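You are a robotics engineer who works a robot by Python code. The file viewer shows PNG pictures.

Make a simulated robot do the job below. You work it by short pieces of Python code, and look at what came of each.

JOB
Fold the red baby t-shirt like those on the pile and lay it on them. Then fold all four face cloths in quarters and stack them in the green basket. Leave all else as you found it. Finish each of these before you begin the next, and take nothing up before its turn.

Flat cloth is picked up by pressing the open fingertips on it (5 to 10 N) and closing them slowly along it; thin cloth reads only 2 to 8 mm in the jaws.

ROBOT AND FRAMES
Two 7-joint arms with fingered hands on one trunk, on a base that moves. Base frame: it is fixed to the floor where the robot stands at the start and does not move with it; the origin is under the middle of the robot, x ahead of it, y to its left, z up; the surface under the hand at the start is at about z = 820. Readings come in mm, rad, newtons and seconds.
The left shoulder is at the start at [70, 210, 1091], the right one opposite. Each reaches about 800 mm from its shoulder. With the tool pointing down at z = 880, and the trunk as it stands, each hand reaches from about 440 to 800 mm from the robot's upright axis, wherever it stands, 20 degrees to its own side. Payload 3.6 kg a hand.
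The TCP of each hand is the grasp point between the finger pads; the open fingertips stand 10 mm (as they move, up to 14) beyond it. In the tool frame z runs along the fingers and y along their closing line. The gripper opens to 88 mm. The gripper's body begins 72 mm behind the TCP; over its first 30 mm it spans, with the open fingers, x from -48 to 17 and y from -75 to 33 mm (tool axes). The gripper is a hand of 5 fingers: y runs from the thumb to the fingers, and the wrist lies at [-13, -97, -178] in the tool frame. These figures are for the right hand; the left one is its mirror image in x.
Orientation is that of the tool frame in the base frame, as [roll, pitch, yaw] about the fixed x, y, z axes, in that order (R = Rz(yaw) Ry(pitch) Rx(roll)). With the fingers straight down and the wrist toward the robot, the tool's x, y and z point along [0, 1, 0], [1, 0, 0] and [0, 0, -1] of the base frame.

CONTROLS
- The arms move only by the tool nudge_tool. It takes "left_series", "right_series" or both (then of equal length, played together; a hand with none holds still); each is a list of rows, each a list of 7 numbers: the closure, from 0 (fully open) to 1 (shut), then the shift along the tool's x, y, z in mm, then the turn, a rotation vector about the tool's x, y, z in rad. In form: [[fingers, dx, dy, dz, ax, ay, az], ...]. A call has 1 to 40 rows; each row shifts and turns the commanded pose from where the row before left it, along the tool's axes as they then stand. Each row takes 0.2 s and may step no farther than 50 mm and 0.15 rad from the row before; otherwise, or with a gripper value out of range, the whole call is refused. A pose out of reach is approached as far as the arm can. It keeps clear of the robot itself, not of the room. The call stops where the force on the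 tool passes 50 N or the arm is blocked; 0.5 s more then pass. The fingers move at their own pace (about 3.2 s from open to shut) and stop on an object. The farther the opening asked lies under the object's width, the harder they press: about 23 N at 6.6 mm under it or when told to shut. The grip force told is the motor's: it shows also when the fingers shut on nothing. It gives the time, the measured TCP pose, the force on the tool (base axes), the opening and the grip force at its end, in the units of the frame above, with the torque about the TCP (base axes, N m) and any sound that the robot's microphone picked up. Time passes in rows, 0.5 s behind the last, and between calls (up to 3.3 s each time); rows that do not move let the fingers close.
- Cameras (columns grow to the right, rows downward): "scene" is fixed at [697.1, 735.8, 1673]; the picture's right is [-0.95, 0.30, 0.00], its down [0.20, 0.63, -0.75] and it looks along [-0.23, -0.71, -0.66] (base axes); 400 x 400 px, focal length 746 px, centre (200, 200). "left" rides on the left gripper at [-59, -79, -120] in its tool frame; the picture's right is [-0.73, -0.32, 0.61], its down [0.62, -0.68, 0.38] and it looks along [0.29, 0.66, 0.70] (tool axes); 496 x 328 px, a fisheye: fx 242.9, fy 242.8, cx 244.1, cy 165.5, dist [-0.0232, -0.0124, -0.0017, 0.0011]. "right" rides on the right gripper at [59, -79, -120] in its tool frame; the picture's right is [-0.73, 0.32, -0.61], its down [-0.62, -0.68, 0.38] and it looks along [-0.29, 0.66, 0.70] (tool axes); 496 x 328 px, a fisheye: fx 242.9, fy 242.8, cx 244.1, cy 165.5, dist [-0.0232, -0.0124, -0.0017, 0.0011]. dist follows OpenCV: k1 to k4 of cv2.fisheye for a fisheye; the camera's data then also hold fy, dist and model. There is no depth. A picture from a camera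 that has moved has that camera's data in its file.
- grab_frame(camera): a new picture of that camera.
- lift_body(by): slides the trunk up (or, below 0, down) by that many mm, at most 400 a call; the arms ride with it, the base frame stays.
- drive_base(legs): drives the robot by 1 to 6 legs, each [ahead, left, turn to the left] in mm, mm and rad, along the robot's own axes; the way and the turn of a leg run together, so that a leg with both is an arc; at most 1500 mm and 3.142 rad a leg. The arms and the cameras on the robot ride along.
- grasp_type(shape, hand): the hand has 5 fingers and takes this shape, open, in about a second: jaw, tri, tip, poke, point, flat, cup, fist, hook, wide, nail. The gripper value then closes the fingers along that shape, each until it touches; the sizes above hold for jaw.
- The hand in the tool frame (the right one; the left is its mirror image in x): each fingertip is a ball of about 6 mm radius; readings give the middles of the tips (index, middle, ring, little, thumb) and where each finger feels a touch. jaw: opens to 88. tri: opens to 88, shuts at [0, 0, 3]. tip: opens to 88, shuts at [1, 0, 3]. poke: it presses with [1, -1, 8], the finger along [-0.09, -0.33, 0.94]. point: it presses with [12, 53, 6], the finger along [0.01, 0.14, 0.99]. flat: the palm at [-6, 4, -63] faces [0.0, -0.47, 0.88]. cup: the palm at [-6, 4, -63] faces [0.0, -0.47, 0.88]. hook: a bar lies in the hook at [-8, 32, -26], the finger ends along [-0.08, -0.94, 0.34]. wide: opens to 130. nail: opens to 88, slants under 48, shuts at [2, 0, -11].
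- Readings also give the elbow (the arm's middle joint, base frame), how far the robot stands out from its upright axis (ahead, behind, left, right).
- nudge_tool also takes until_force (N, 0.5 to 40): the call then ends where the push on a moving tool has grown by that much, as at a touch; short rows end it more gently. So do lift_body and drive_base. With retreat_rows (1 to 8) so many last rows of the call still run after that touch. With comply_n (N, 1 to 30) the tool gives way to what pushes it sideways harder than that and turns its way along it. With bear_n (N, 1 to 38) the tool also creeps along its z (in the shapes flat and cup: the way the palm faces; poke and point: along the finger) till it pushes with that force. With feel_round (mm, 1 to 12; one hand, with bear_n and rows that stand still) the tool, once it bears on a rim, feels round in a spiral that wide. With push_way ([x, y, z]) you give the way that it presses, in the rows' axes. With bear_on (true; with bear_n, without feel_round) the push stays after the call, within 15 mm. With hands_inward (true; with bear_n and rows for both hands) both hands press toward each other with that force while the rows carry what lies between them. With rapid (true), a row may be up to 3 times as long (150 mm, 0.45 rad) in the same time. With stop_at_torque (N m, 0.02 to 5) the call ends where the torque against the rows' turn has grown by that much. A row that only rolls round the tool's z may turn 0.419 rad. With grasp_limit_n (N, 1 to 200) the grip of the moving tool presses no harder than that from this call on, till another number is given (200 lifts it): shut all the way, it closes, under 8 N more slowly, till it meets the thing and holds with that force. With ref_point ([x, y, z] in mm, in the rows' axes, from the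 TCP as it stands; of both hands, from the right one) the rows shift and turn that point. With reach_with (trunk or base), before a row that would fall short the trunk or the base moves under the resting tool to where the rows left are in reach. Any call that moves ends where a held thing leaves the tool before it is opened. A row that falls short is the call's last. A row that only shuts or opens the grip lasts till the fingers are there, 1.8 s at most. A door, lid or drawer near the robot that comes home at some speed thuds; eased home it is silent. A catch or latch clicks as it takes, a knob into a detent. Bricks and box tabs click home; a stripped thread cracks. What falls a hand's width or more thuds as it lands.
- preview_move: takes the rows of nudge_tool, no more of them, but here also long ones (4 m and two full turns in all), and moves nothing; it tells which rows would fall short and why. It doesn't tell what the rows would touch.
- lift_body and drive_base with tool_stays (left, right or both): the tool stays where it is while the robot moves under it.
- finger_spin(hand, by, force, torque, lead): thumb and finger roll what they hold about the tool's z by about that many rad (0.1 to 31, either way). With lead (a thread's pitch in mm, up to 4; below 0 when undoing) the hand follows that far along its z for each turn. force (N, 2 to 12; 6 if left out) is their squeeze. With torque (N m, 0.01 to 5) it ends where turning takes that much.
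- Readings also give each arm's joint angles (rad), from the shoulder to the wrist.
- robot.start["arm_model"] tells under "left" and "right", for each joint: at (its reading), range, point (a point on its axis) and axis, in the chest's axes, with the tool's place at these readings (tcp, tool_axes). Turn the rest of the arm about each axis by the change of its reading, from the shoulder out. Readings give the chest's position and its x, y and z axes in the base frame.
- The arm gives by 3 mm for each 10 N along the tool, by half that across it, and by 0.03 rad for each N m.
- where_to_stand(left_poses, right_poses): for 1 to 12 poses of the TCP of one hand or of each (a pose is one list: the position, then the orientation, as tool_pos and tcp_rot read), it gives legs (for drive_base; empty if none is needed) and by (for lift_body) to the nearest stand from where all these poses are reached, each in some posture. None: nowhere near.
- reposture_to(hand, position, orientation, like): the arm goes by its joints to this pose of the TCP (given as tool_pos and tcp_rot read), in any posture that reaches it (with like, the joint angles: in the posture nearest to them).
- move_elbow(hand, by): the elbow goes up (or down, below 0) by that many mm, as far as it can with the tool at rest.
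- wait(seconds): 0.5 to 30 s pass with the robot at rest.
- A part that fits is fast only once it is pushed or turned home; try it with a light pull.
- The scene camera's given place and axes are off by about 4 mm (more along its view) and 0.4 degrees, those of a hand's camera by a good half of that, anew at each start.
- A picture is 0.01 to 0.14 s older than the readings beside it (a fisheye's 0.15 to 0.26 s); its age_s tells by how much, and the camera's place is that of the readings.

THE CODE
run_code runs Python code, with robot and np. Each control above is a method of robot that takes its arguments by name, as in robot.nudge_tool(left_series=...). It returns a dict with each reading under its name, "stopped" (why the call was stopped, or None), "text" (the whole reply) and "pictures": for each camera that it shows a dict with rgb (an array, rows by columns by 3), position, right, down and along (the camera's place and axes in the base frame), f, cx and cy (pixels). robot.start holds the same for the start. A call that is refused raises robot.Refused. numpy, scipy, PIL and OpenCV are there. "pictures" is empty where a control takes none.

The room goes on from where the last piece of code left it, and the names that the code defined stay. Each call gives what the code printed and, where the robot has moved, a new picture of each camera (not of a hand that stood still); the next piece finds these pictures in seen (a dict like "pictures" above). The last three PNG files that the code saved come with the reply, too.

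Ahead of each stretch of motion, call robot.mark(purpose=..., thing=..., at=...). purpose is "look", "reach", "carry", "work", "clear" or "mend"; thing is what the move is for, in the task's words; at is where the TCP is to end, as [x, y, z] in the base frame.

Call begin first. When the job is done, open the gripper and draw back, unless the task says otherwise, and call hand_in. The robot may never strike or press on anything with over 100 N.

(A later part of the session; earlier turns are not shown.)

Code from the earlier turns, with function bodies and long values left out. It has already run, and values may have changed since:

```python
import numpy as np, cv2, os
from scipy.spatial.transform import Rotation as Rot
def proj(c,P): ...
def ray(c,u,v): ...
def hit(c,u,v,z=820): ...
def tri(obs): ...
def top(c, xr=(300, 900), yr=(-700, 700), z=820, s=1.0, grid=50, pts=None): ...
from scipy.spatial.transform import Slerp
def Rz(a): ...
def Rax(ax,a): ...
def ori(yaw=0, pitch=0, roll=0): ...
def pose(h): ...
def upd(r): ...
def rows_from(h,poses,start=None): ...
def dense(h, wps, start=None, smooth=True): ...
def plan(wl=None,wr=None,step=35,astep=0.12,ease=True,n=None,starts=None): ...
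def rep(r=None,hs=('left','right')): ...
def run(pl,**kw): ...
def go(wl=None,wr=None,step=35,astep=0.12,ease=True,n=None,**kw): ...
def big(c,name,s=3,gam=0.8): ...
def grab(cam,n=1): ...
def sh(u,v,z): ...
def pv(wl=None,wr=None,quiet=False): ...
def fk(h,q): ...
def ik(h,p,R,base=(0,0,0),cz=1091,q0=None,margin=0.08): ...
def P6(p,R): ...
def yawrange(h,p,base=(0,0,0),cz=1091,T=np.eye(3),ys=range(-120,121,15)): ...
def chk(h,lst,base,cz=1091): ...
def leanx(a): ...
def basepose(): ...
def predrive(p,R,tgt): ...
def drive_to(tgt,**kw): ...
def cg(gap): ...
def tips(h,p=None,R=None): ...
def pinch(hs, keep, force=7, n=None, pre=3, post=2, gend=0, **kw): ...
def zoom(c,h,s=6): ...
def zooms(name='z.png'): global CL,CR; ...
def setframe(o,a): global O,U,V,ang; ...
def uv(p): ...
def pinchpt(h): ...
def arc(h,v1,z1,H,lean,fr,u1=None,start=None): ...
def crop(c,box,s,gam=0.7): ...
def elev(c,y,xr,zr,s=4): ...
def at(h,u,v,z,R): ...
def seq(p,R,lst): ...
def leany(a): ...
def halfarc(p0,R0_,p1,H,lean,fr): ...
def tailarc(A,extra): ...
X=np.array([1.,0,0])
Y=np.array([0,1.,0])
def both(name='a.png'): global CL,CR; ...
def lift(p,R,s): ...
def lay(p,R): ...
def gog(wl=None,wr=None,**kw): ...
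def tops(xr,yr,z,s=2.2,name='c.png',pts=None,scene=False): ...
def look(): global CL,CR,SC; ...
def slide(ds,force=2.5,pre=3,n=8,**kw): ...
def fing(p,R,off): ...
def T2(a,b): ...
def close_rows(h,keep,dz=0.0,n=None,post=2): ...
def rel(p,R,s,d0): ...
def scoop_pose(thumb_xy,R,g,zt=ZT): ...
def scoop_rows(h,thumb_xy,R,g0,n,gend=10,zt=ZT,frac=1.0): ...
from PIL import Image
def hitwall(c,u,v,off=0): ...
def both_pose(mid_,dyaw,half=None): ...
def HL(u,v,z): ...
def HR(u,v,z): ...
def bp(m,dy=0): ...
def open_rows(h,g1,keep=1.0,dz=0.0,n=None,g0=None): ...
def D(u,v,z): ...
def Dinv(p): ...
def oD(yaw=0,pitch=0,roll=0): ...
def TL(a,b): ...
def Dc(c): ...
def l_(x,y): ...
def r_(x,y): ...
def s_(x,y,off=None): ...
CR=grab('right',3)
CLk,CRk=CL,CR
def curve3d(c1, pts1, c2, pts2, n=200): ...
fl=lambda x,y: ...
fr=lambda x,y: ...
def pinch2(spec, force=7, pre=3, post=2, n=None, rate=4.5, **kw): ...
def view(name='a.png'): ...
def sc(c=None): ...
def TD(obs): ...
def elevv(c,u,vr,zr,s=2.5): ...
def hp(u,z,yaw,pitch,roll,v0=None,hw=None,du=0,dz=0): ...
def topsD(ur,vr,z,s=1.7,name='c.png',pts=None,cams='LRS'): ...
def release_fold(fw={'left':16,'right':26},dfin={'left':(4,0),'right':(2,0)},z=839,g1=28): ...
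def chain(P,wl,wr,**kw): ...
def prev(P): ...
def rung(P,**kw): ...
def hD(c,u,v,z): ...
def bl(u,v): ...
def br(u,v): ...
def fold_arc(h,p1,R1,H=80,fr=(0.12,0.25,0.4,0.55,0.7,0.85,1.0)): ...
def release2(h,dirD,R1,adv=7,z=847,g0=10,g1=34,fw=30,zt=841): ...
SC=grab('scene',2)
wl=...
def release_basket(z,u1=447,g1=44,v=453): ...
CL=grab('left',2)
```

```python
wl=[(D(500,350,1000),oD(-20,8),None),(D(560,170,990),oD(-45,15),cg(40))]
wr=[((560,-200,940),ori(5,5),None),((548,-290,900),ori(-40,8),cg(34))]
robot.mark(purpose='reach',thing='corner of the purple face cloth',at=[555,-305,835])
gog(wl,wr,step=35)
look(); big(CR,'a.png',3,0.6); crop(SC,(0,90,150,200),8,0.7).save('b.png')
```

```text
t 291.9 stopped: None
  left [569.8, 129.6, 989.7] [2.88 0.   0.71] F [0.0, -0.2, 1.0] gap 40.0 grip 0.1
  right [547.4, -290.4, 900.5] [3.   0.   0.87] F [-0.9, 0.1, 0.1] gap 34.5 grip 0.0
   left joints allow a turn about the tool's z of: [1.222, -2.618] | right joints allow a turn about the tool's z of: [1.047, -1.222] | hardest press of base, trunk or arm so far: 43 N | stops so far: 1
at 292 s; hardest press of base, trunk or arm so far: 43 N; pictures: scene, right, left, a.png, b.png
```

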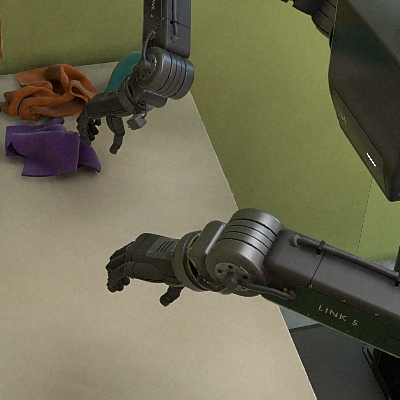

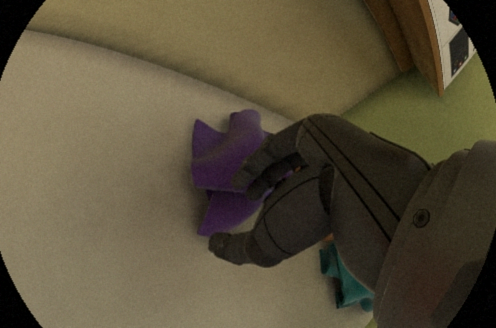

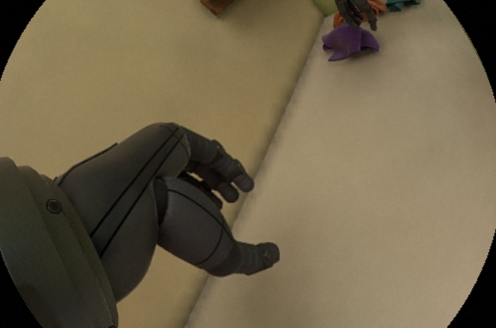

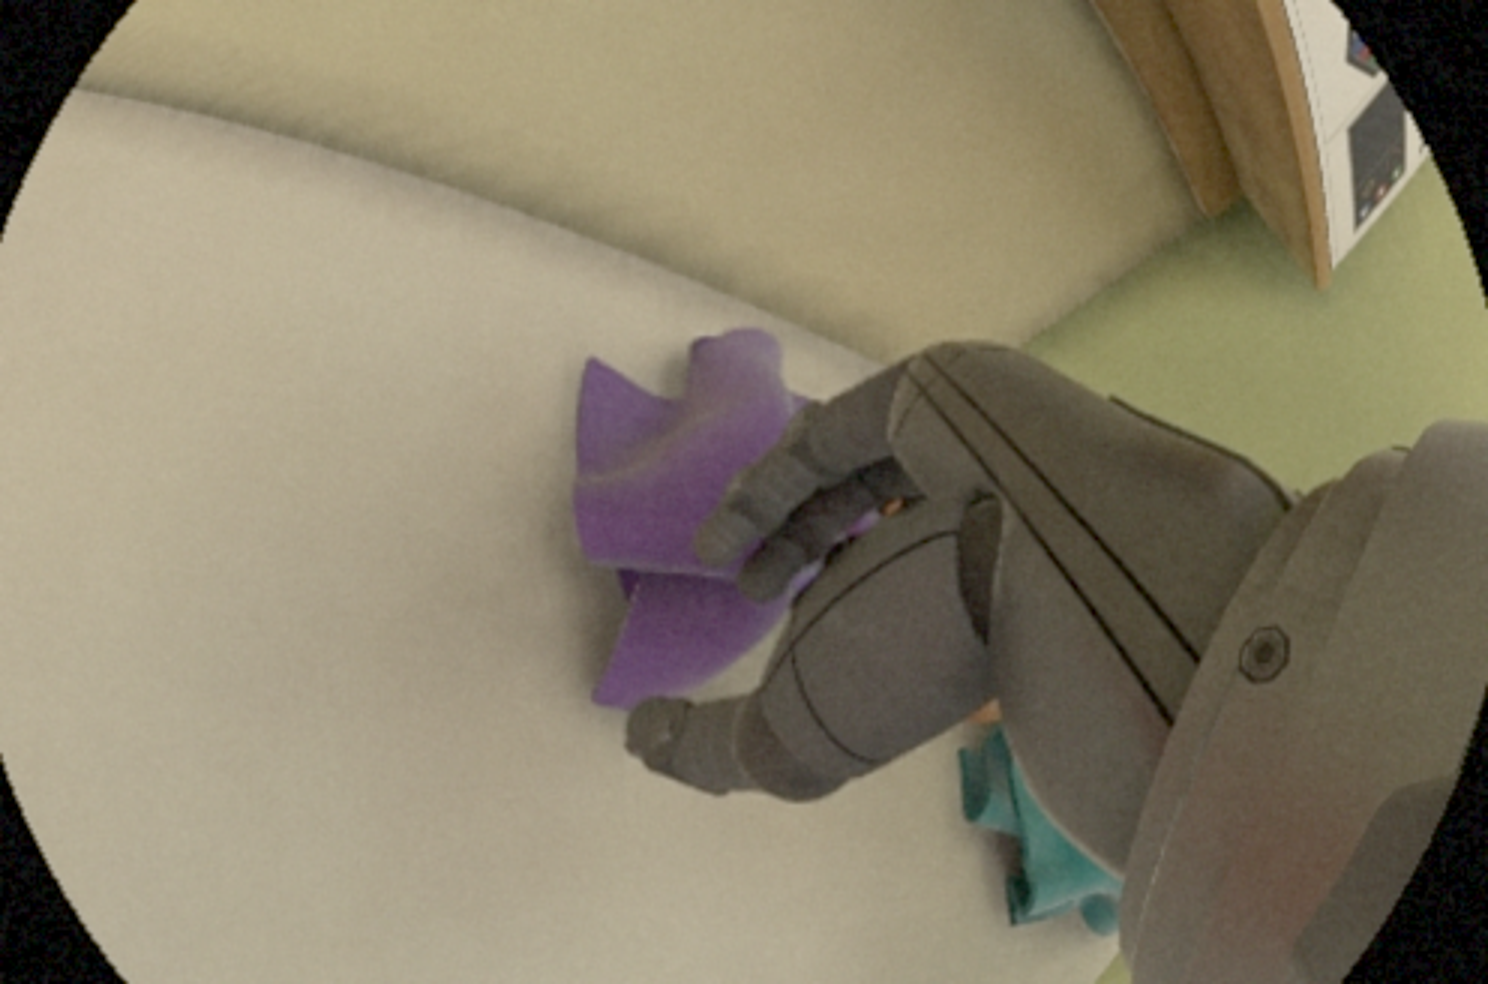

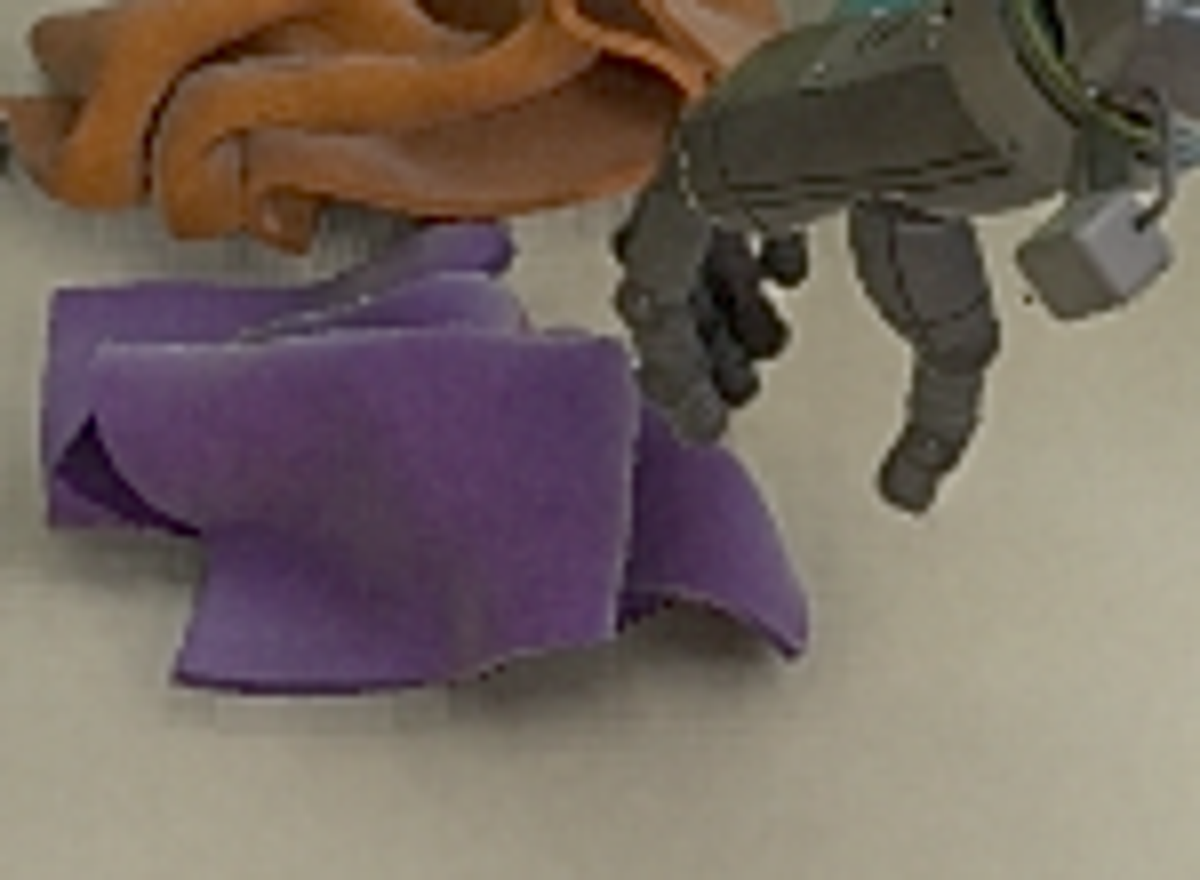

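```python
CR=grab('right',6); CL=grab('left',6)
a=crop(CR,(170,90,290,250),6,0.5); b=crop(CRk,(220,168,340,328),6,0.5)
Image.fromarray(np.hstack([np.array(a),np.array(b)])).save('a.png')
crop(CL,(310,10,400,75),14,0.5).save('b.png')
print('P2',tri([(CR,598/3-.5,700/3-.5),(sc(),795/8-.5,90+655/8-.5)]),'P1',tri([(CR,593/3-.5,358/3-.5),(sc(),175/8-.5,90+682/8-.5)]),'fold',tri([(CR,590/3-.5,562/3-.5),(sc(),612/8-.5,90+638/8-.5)]))
```

```text
P2 (array([ 552.87488708, -312.42394086,  819.71101061]), [1.3, 1.3]) P1 (array([ 686.68961133, -338.44768378,  827.13760558]), [2.7, 2.7]) fold (array([ 592.78021197, -309.35395356,  837.34764441]), [1.4, 1.4])
at 292 s; hardest press of base, trunk or arm so far: 43 N; pictures: a.png, b.png
```

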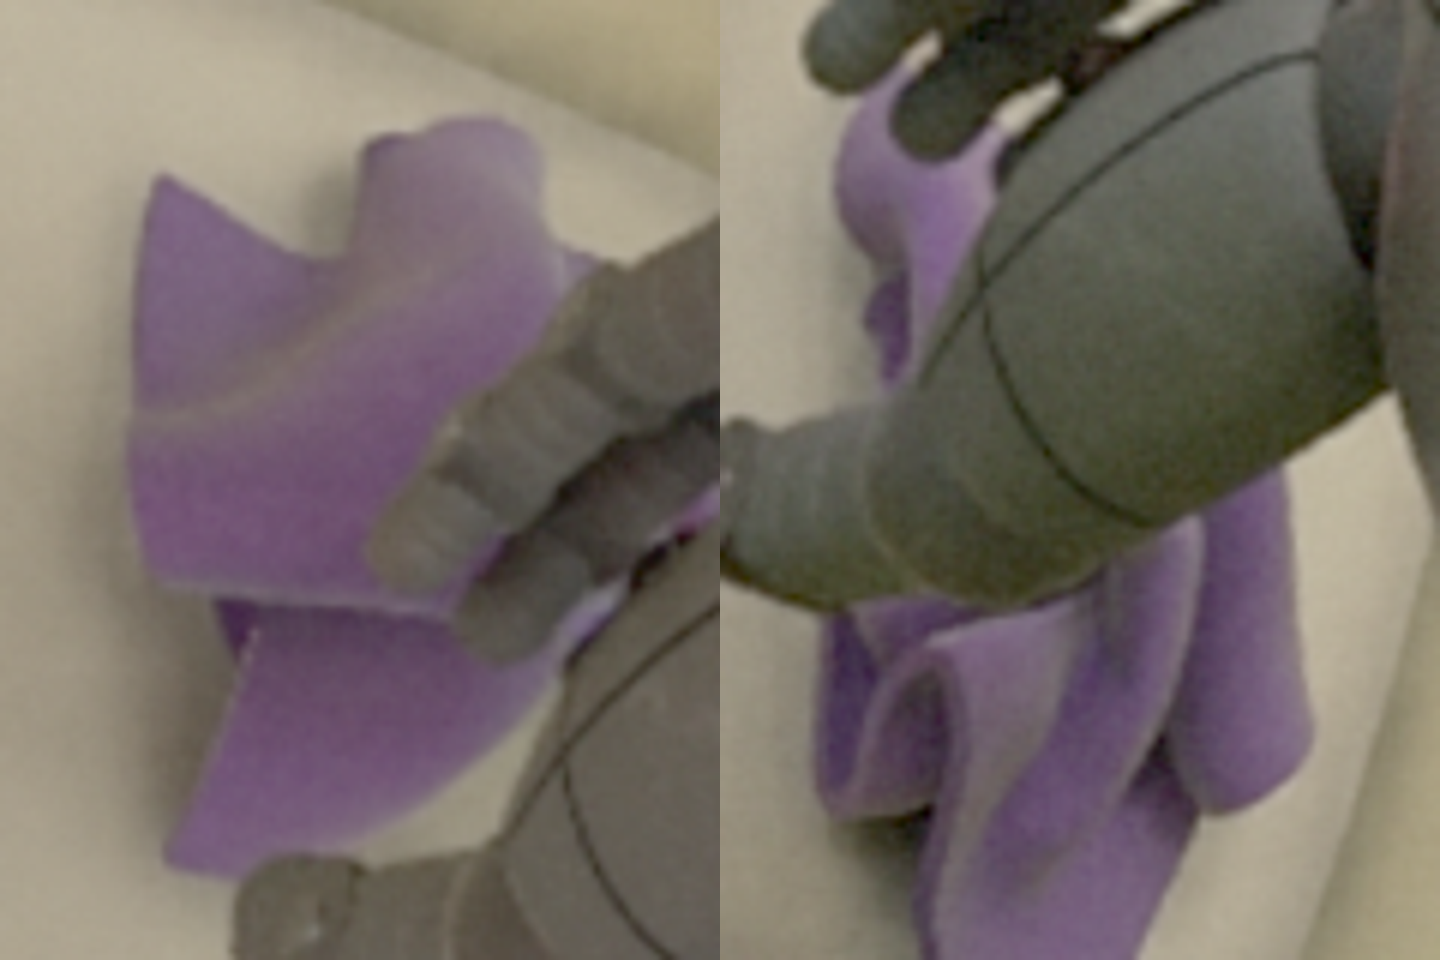

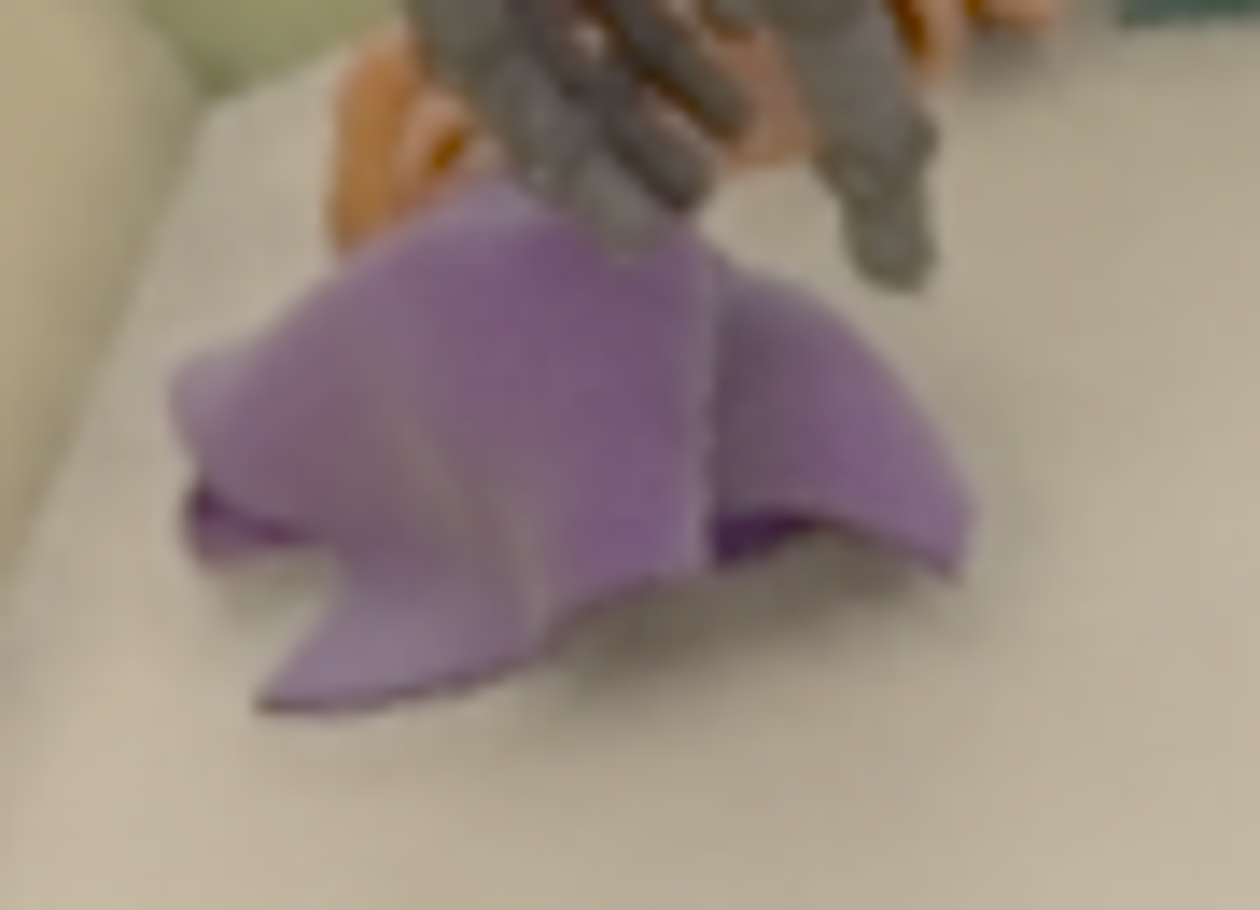

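```python
wr=[((625,-305,900),ori(5,2),None),((676,-344,868),ori(40,-2),cg(32))]
robot.mark(purpose='reach',thing='corner of the purple face cloth',at=[676,-346,832])
chk('right',[(wr[-1][0],wr[-1][1])],basepose())
CRa=CR
gog(None,wr,step=30)
look(); big(CR,'a.png',3,0.5); crop(SC,(0,90,150,200),8,0.7).save('b.png')
```

```text
right [ 676 -344  868] err 0.0 0.000 q [ 1.43  0.79 -1.48  1.24  1.7  -0.96 -0.39] elbow [ 334. -493. 1062.] wrist [ 615. -412. 1049.]
t 295.1 stopped: None
  right [676.2, -343.2, 867.3] [-3.11 -0.    2.27] F [-0.8, -0.2, -0.2] gap 33.2 grip 0.1
   right joints allow a turn about the tool's z of: [2.094, -0.698] | hardest press of base, trunk or arm so far: 43 N | stops so far: 1
at 295 s; hardest press of base, trunk or arm so far: 43 N; pictures: scene, right, a.png, b.png
```

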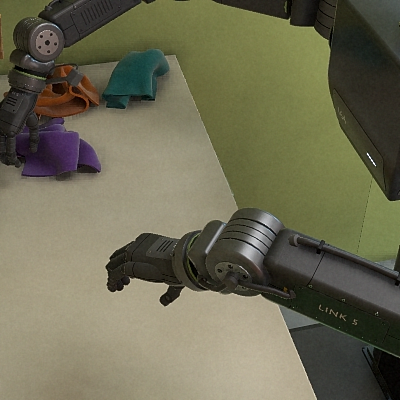

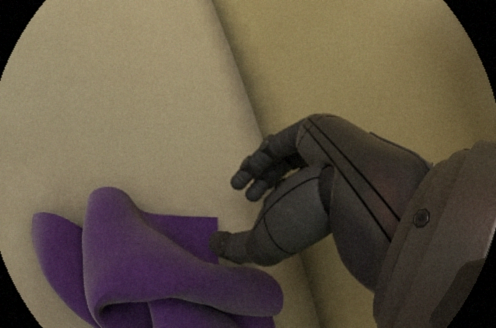

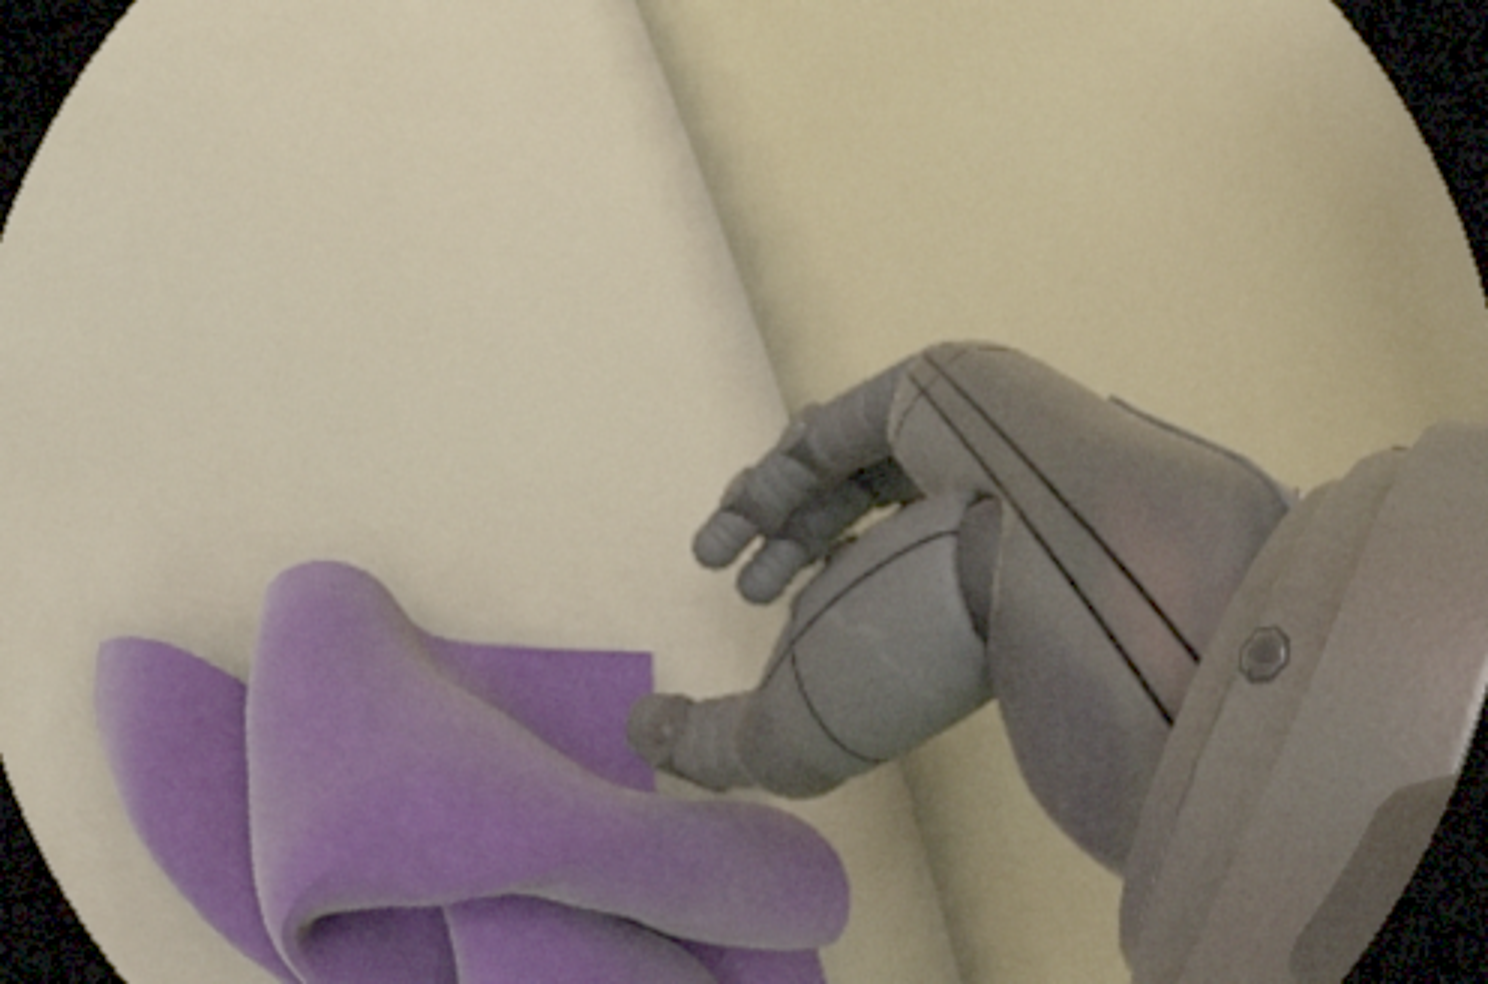

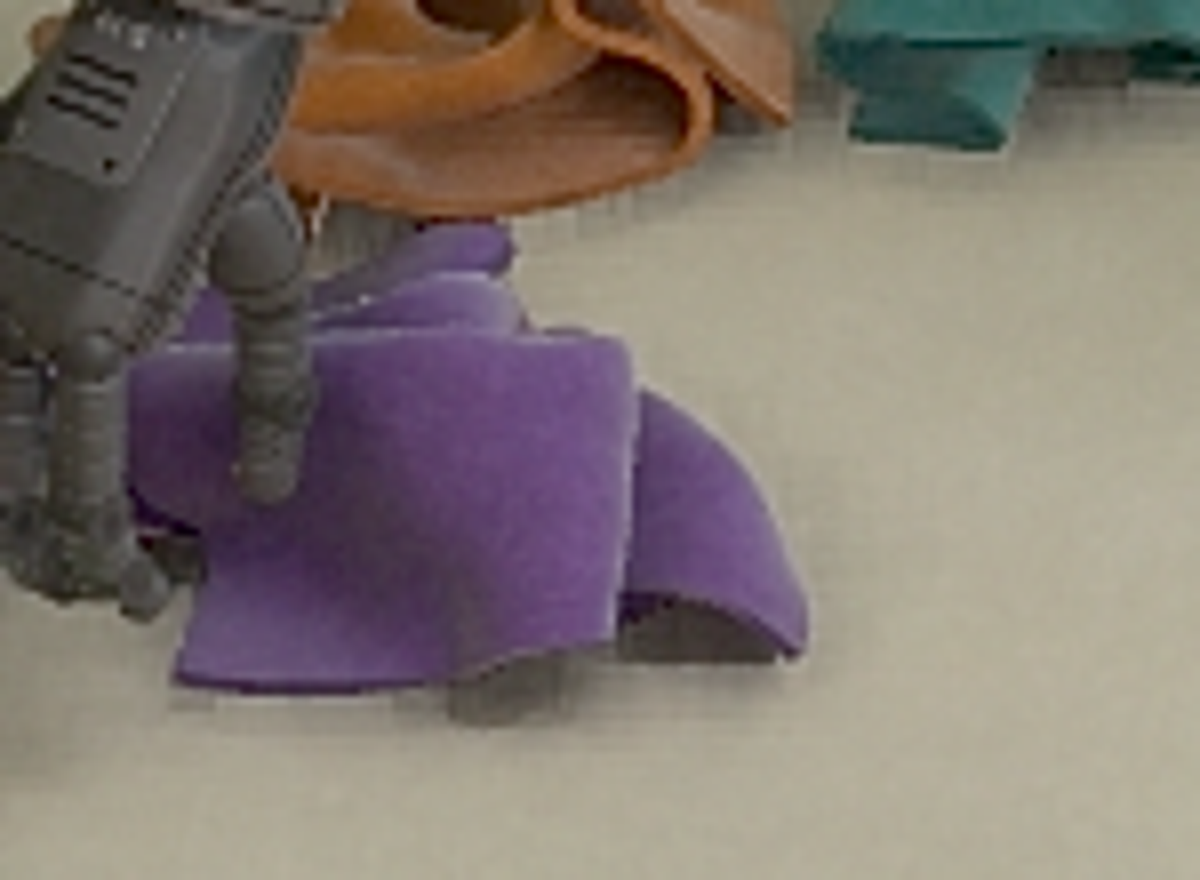

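```python
K,e=tri([(CR,653/3-.5,653/3-.5),(CRa,593/3-.5,358/3-.5),(sc(),175/8-.5,90+678/8-.5)]); print(K,e)
e1=hit(CR,560/3,649/3,K[2]-2)-K; e2=hit(CR,655/3,780/3,K[2]+3)-K
print(np.degrees(np.arctan2(e1[1],e1[0])),np.degrees(np.arctan2(e2[1],e2[0])))
g=32; R=ori(42,-3); dv=Rz(42)@X; sv=Rz(42)@Y
pt=K+dv*(7-(g/2+6))+sv*1; pt[2]=832; print(pt)
gog(None,[(pt+dv*3+[0,0,14],R,cg(g)),(pt,R,cg(g))],step=12)
look(); big(CR,'a.png',3,0.5)
```

```text
[ 687.35245095 -340.98449271  825.83264585] [1.0, 2.4, 2.8]
165.37701070954466 -113.29093788497455
[ 675.53614796 -350.27830698  832.        ]
t 296.6 stopped: None
  right [675.8, -350.4, 832.3] [-3.09  0.    2.3 ] F [-0.4, 0.1, 0.7] gap 33.0 grip 0.2
   right joints allow a turn about the tool's z of: [2.269, -0.698] | hardest press of base, trunk or arm so far: 43 N | stops so far: 1
at 297 s; hardest press of base, trunk or arm so far: 43 N; pictures: scene, right, a.png
```

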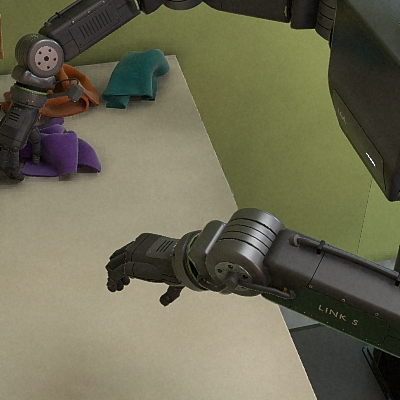

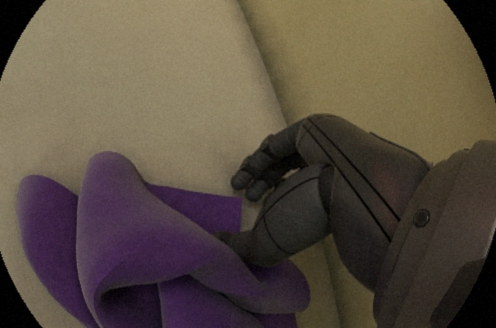

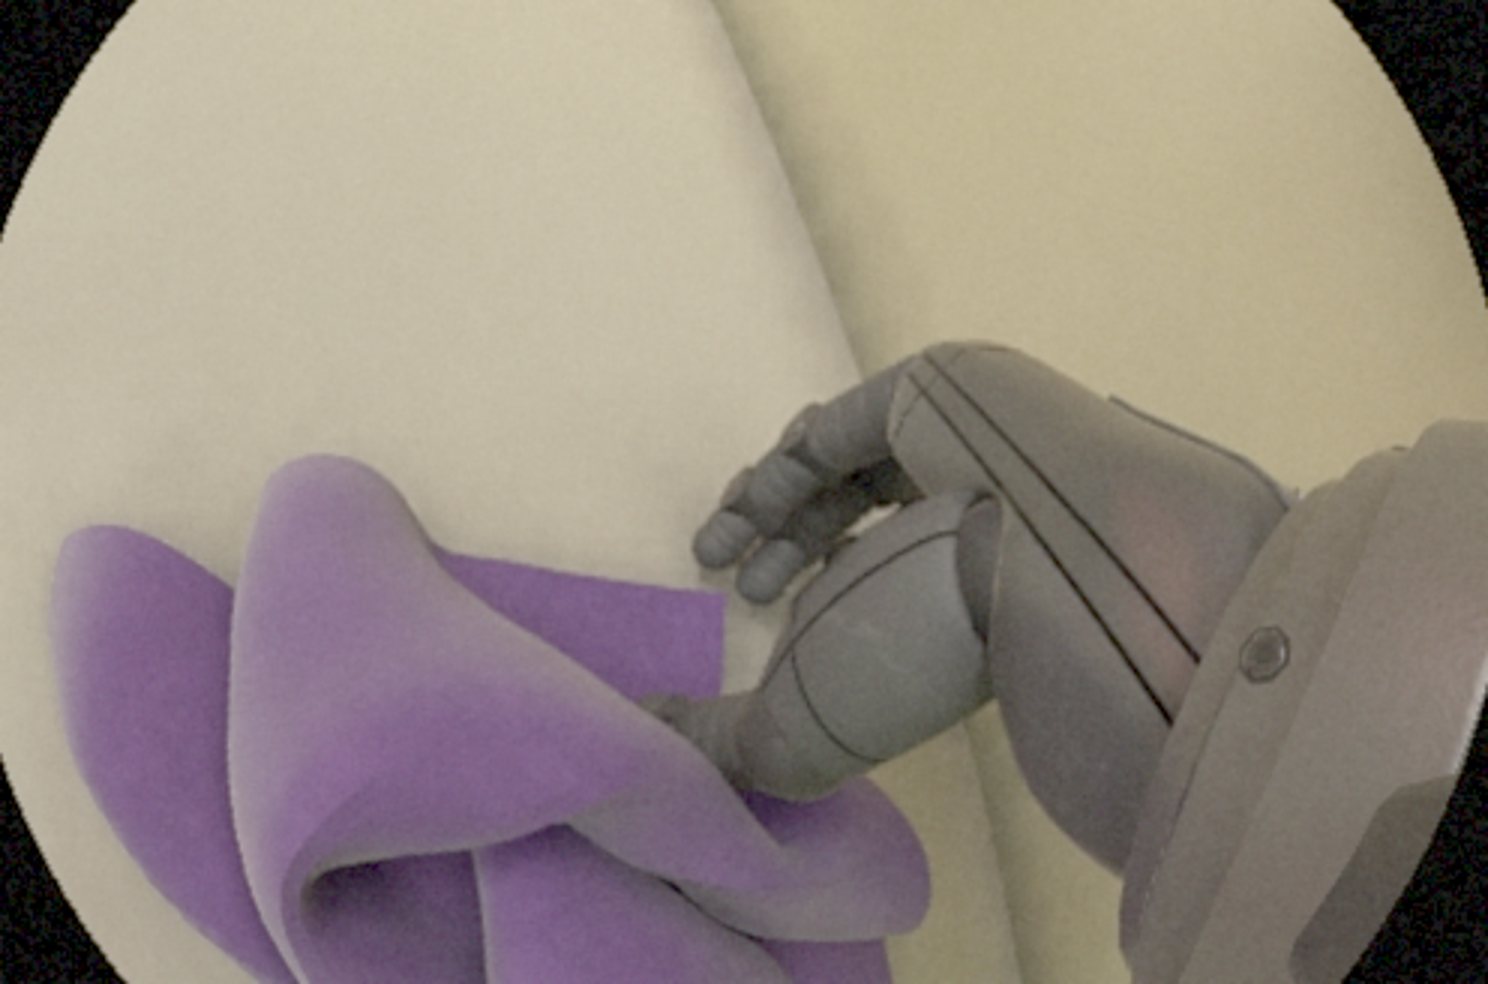

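```python
robot.mark(purpose='work',thing='pinch the corner of the purple face cloth',at=[676,-350,830])
pinch2({'right':dict(keep=0.0,dp=3)},force=7,pre=2,grasp_limit_n=12)
look(); big(CR,'a.png',3,0.5)
```

```text
t 300.2 stopped: None
  right [675.9, -349.9, 829.5] [3.14 0.   2.3 ] F [-0.8, -0.2, 7.0] gap 10.0 grip 11.7
   left_mean force: [0.48, -0.06, 0.6] | right_mean force: [-0.38, -0.1, 6.15] | right_touch: [[8.9, 10.2, 9.8], -, -, -, -] | right joints allow a turn about the tool's z of: [0.175, -0.698] | hardest press of base, trunk or arm so far: 43 N | stops so far: 1
right [[5.3, 9.8, 2.7], [-8.9, 8.5, 2.1], [-22.8, 6.3, 0.1], [-35.5, 7.6, -10.1], [1.2, -4.4, -0.2]]
at 300 s; hardest press of base, trunk or arm so far: 43 N; pictures: scene, right, a.png
```

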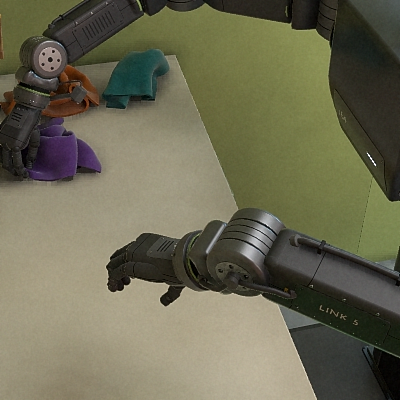

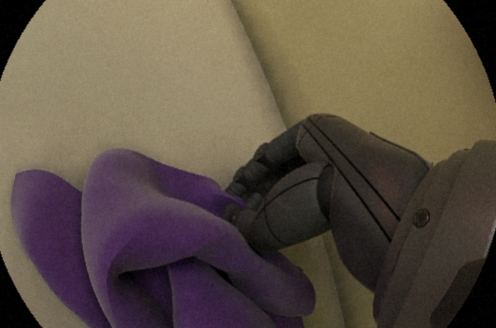

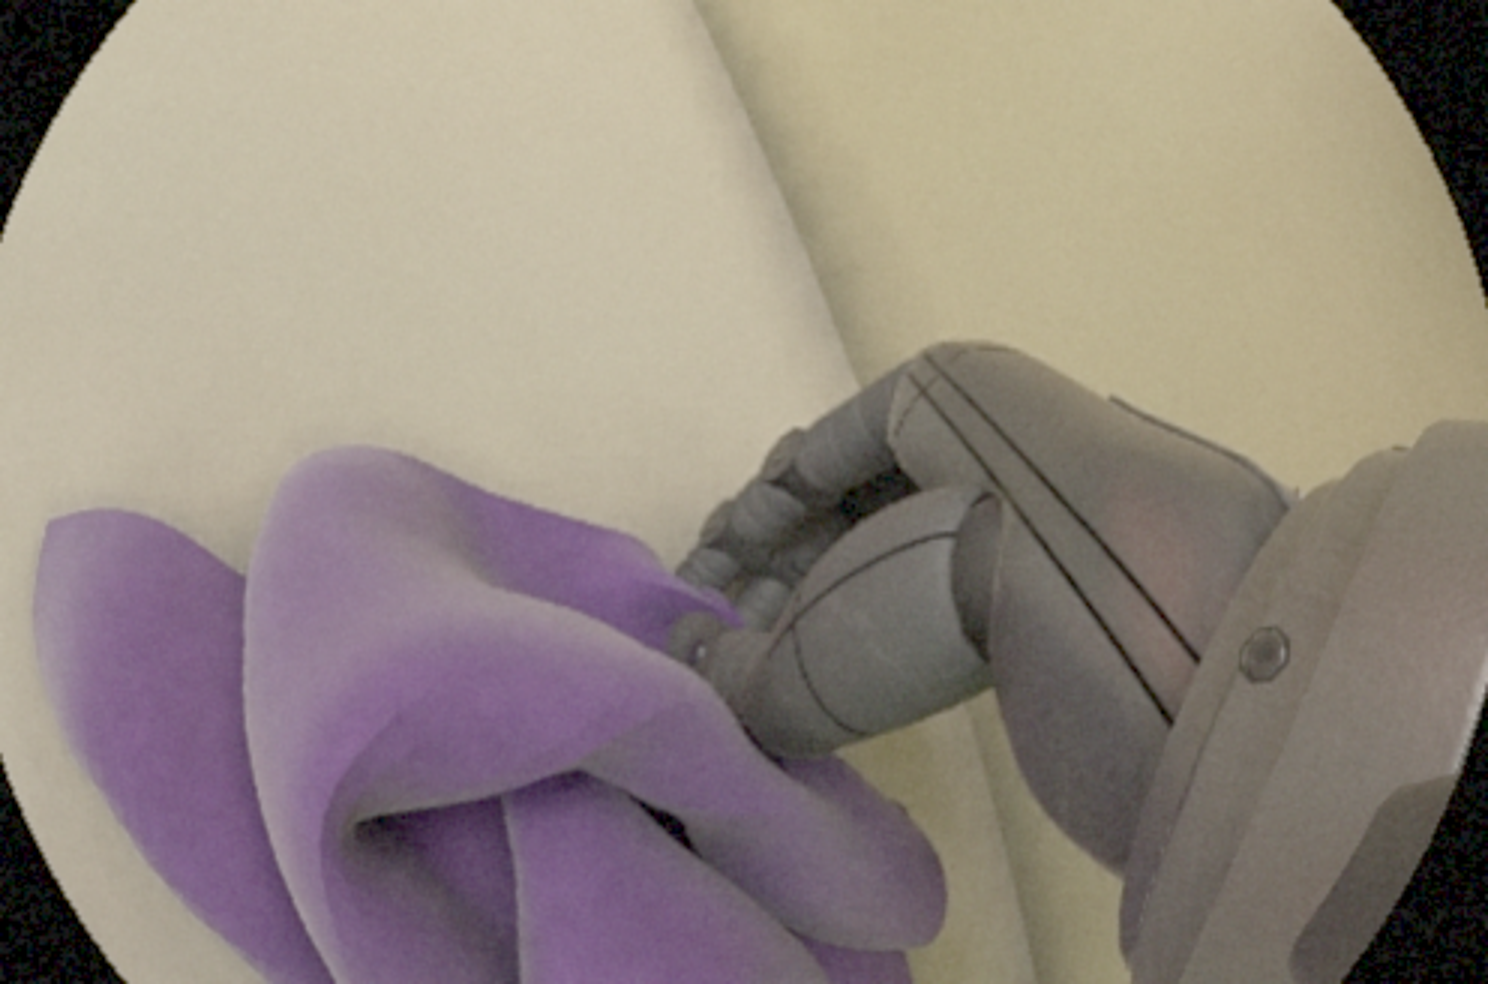

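```python
p,R=pose('right')
wr=[(p+[-4,10,20],R,None),((640,-280,895),ori(33,8),None),((600,-185,1010),ori(20,20),None),(D(590,-85,1120),oD(12,30),None),(D(590,-75,1160),oD(10,33),None)]
robot.mark(purpose='carry',thing='purple face cloth, hung by a corner',at=[float(v) for v in wr[-1][0]])
gog(None,wr,step=35)
look(); big(CL,'a.png',3,0.5); big(CR,'b.png',3,0.5)
```

```text
t 304.0 stopped: None
  right [581.9, -117.0, 1157.7] [ 2.57 -0.    1.68] F [-0.8, -0.6, -1.0] gap 8.3 grip 12.1
   right joints allow a turn about the tool's z of: [1.92, -2.443] | hardest press of base, trunk or arm so far: 43 N | stops so far: 1
at 305 s; hardest press of base, trunk or arm so far: 43 N; pictures: scene, right, a.png, b.png
```

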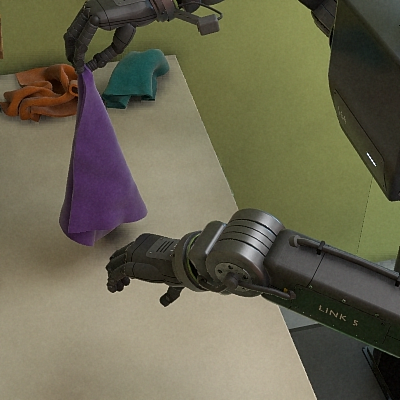

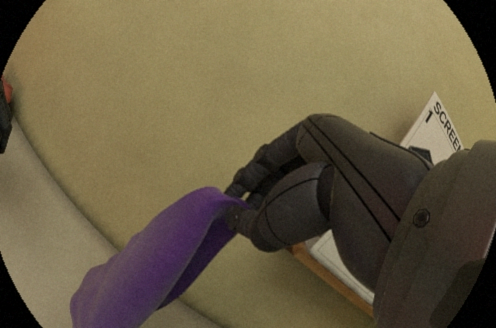

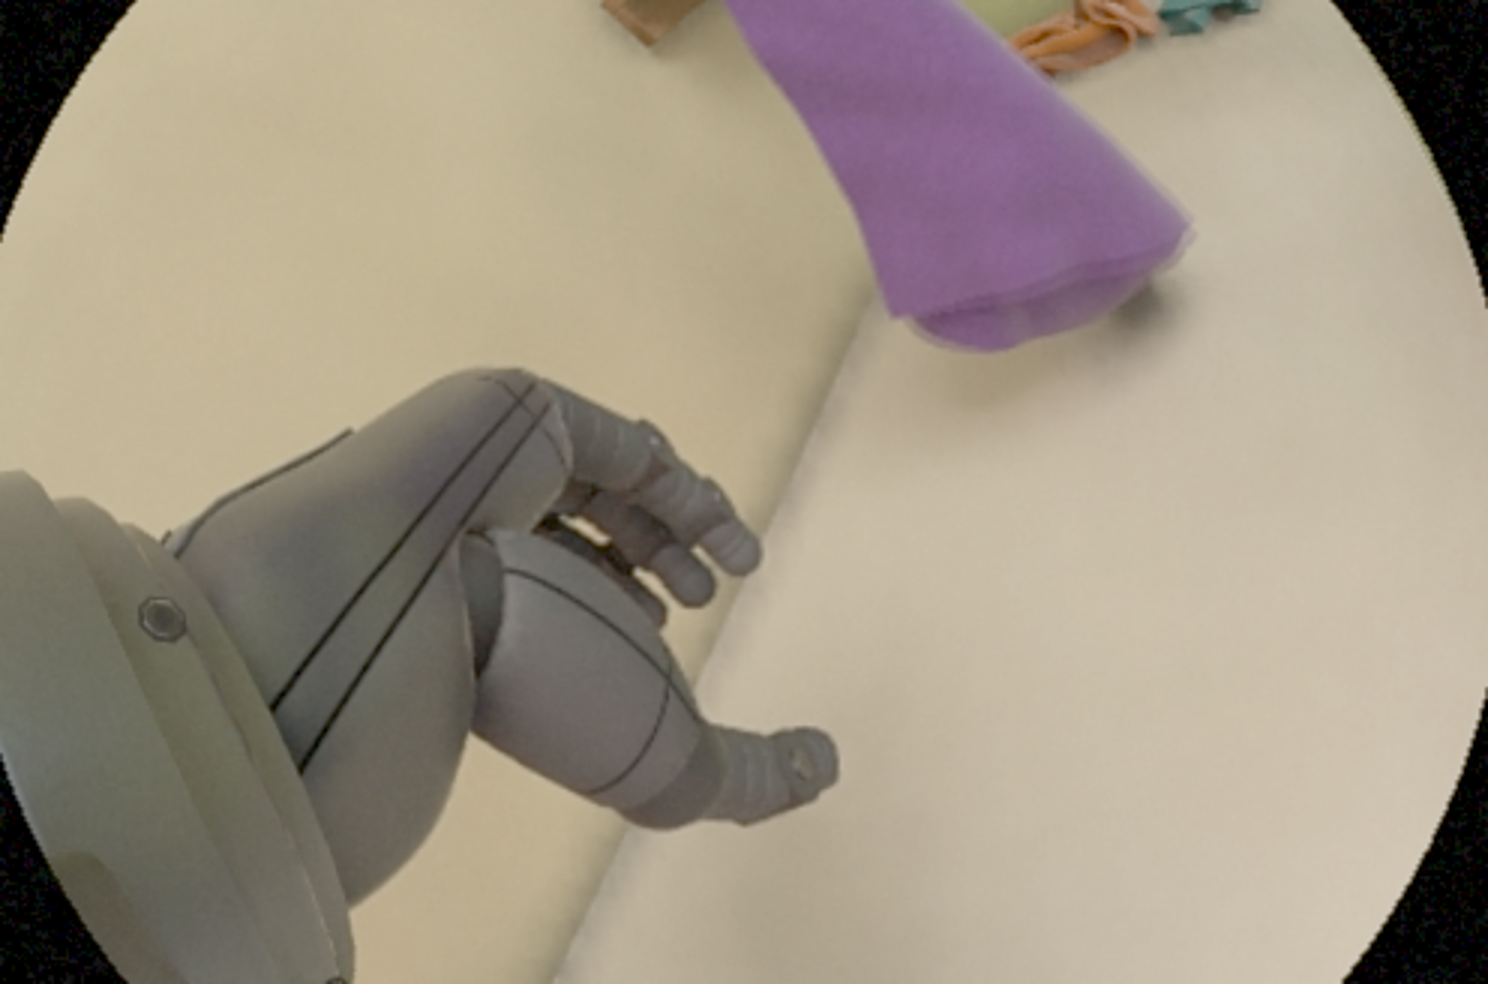

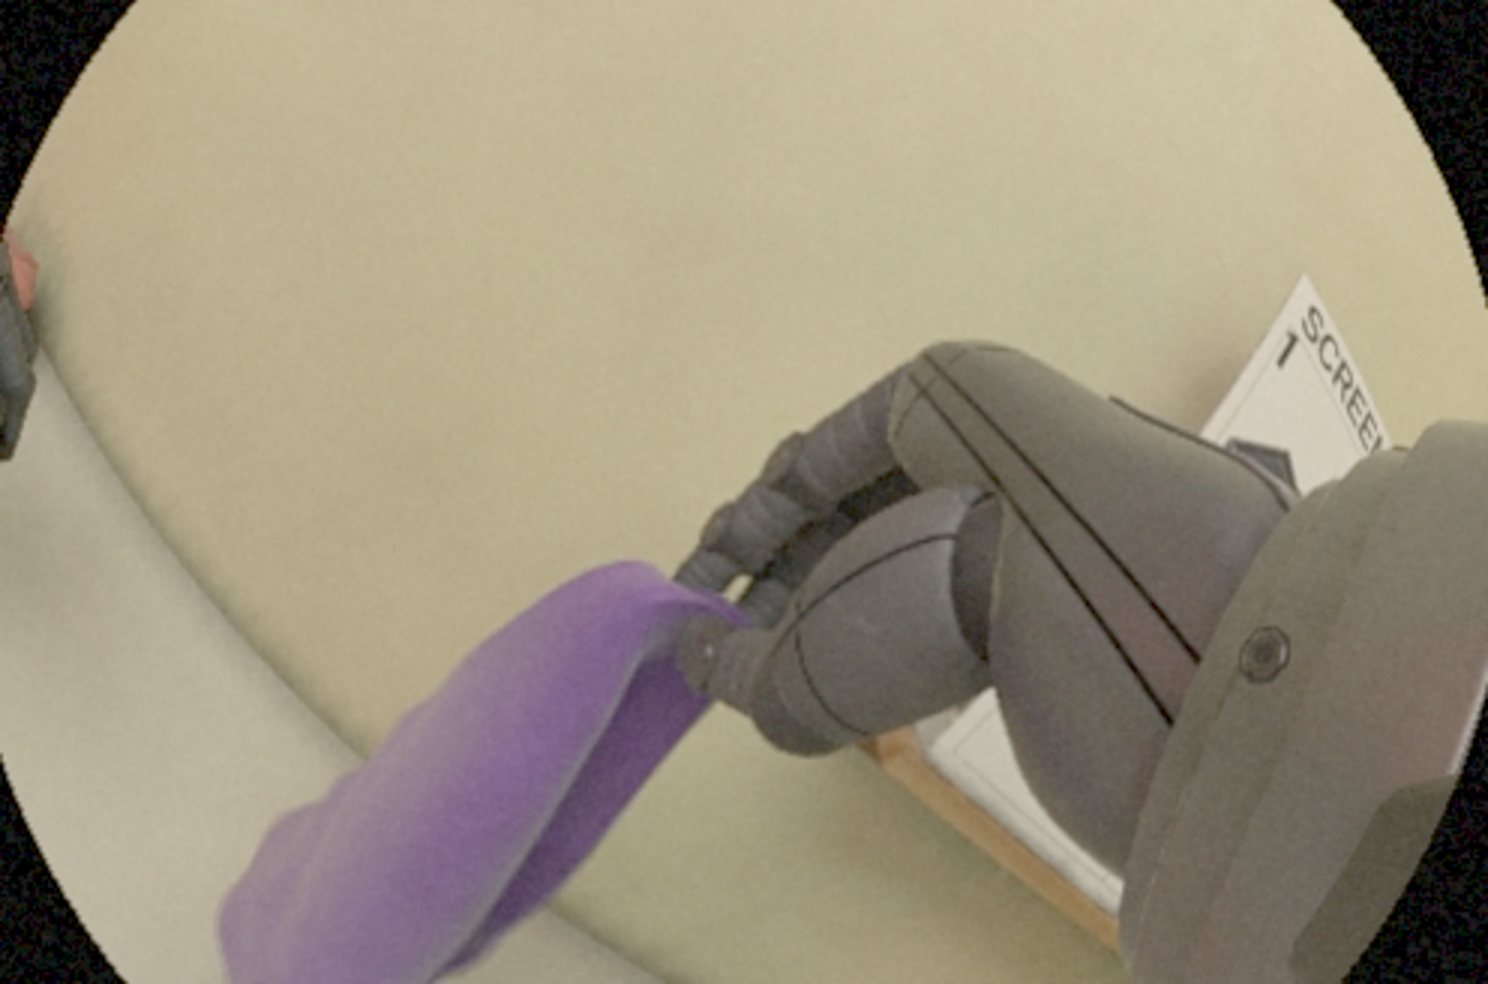

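```python
CL=grab('left',1); CR=grab('right',1); SC=grab('scene',1)
crop(CL,(220,0,420,140),7,0.5).save('a.png'); crop(SC,(30,50,190,270),6,0.6).save('b.png')
```

```text
at 309 s; hardest press of base, trunk or arm so far: 43 N; pictures: a.png, b.png
```

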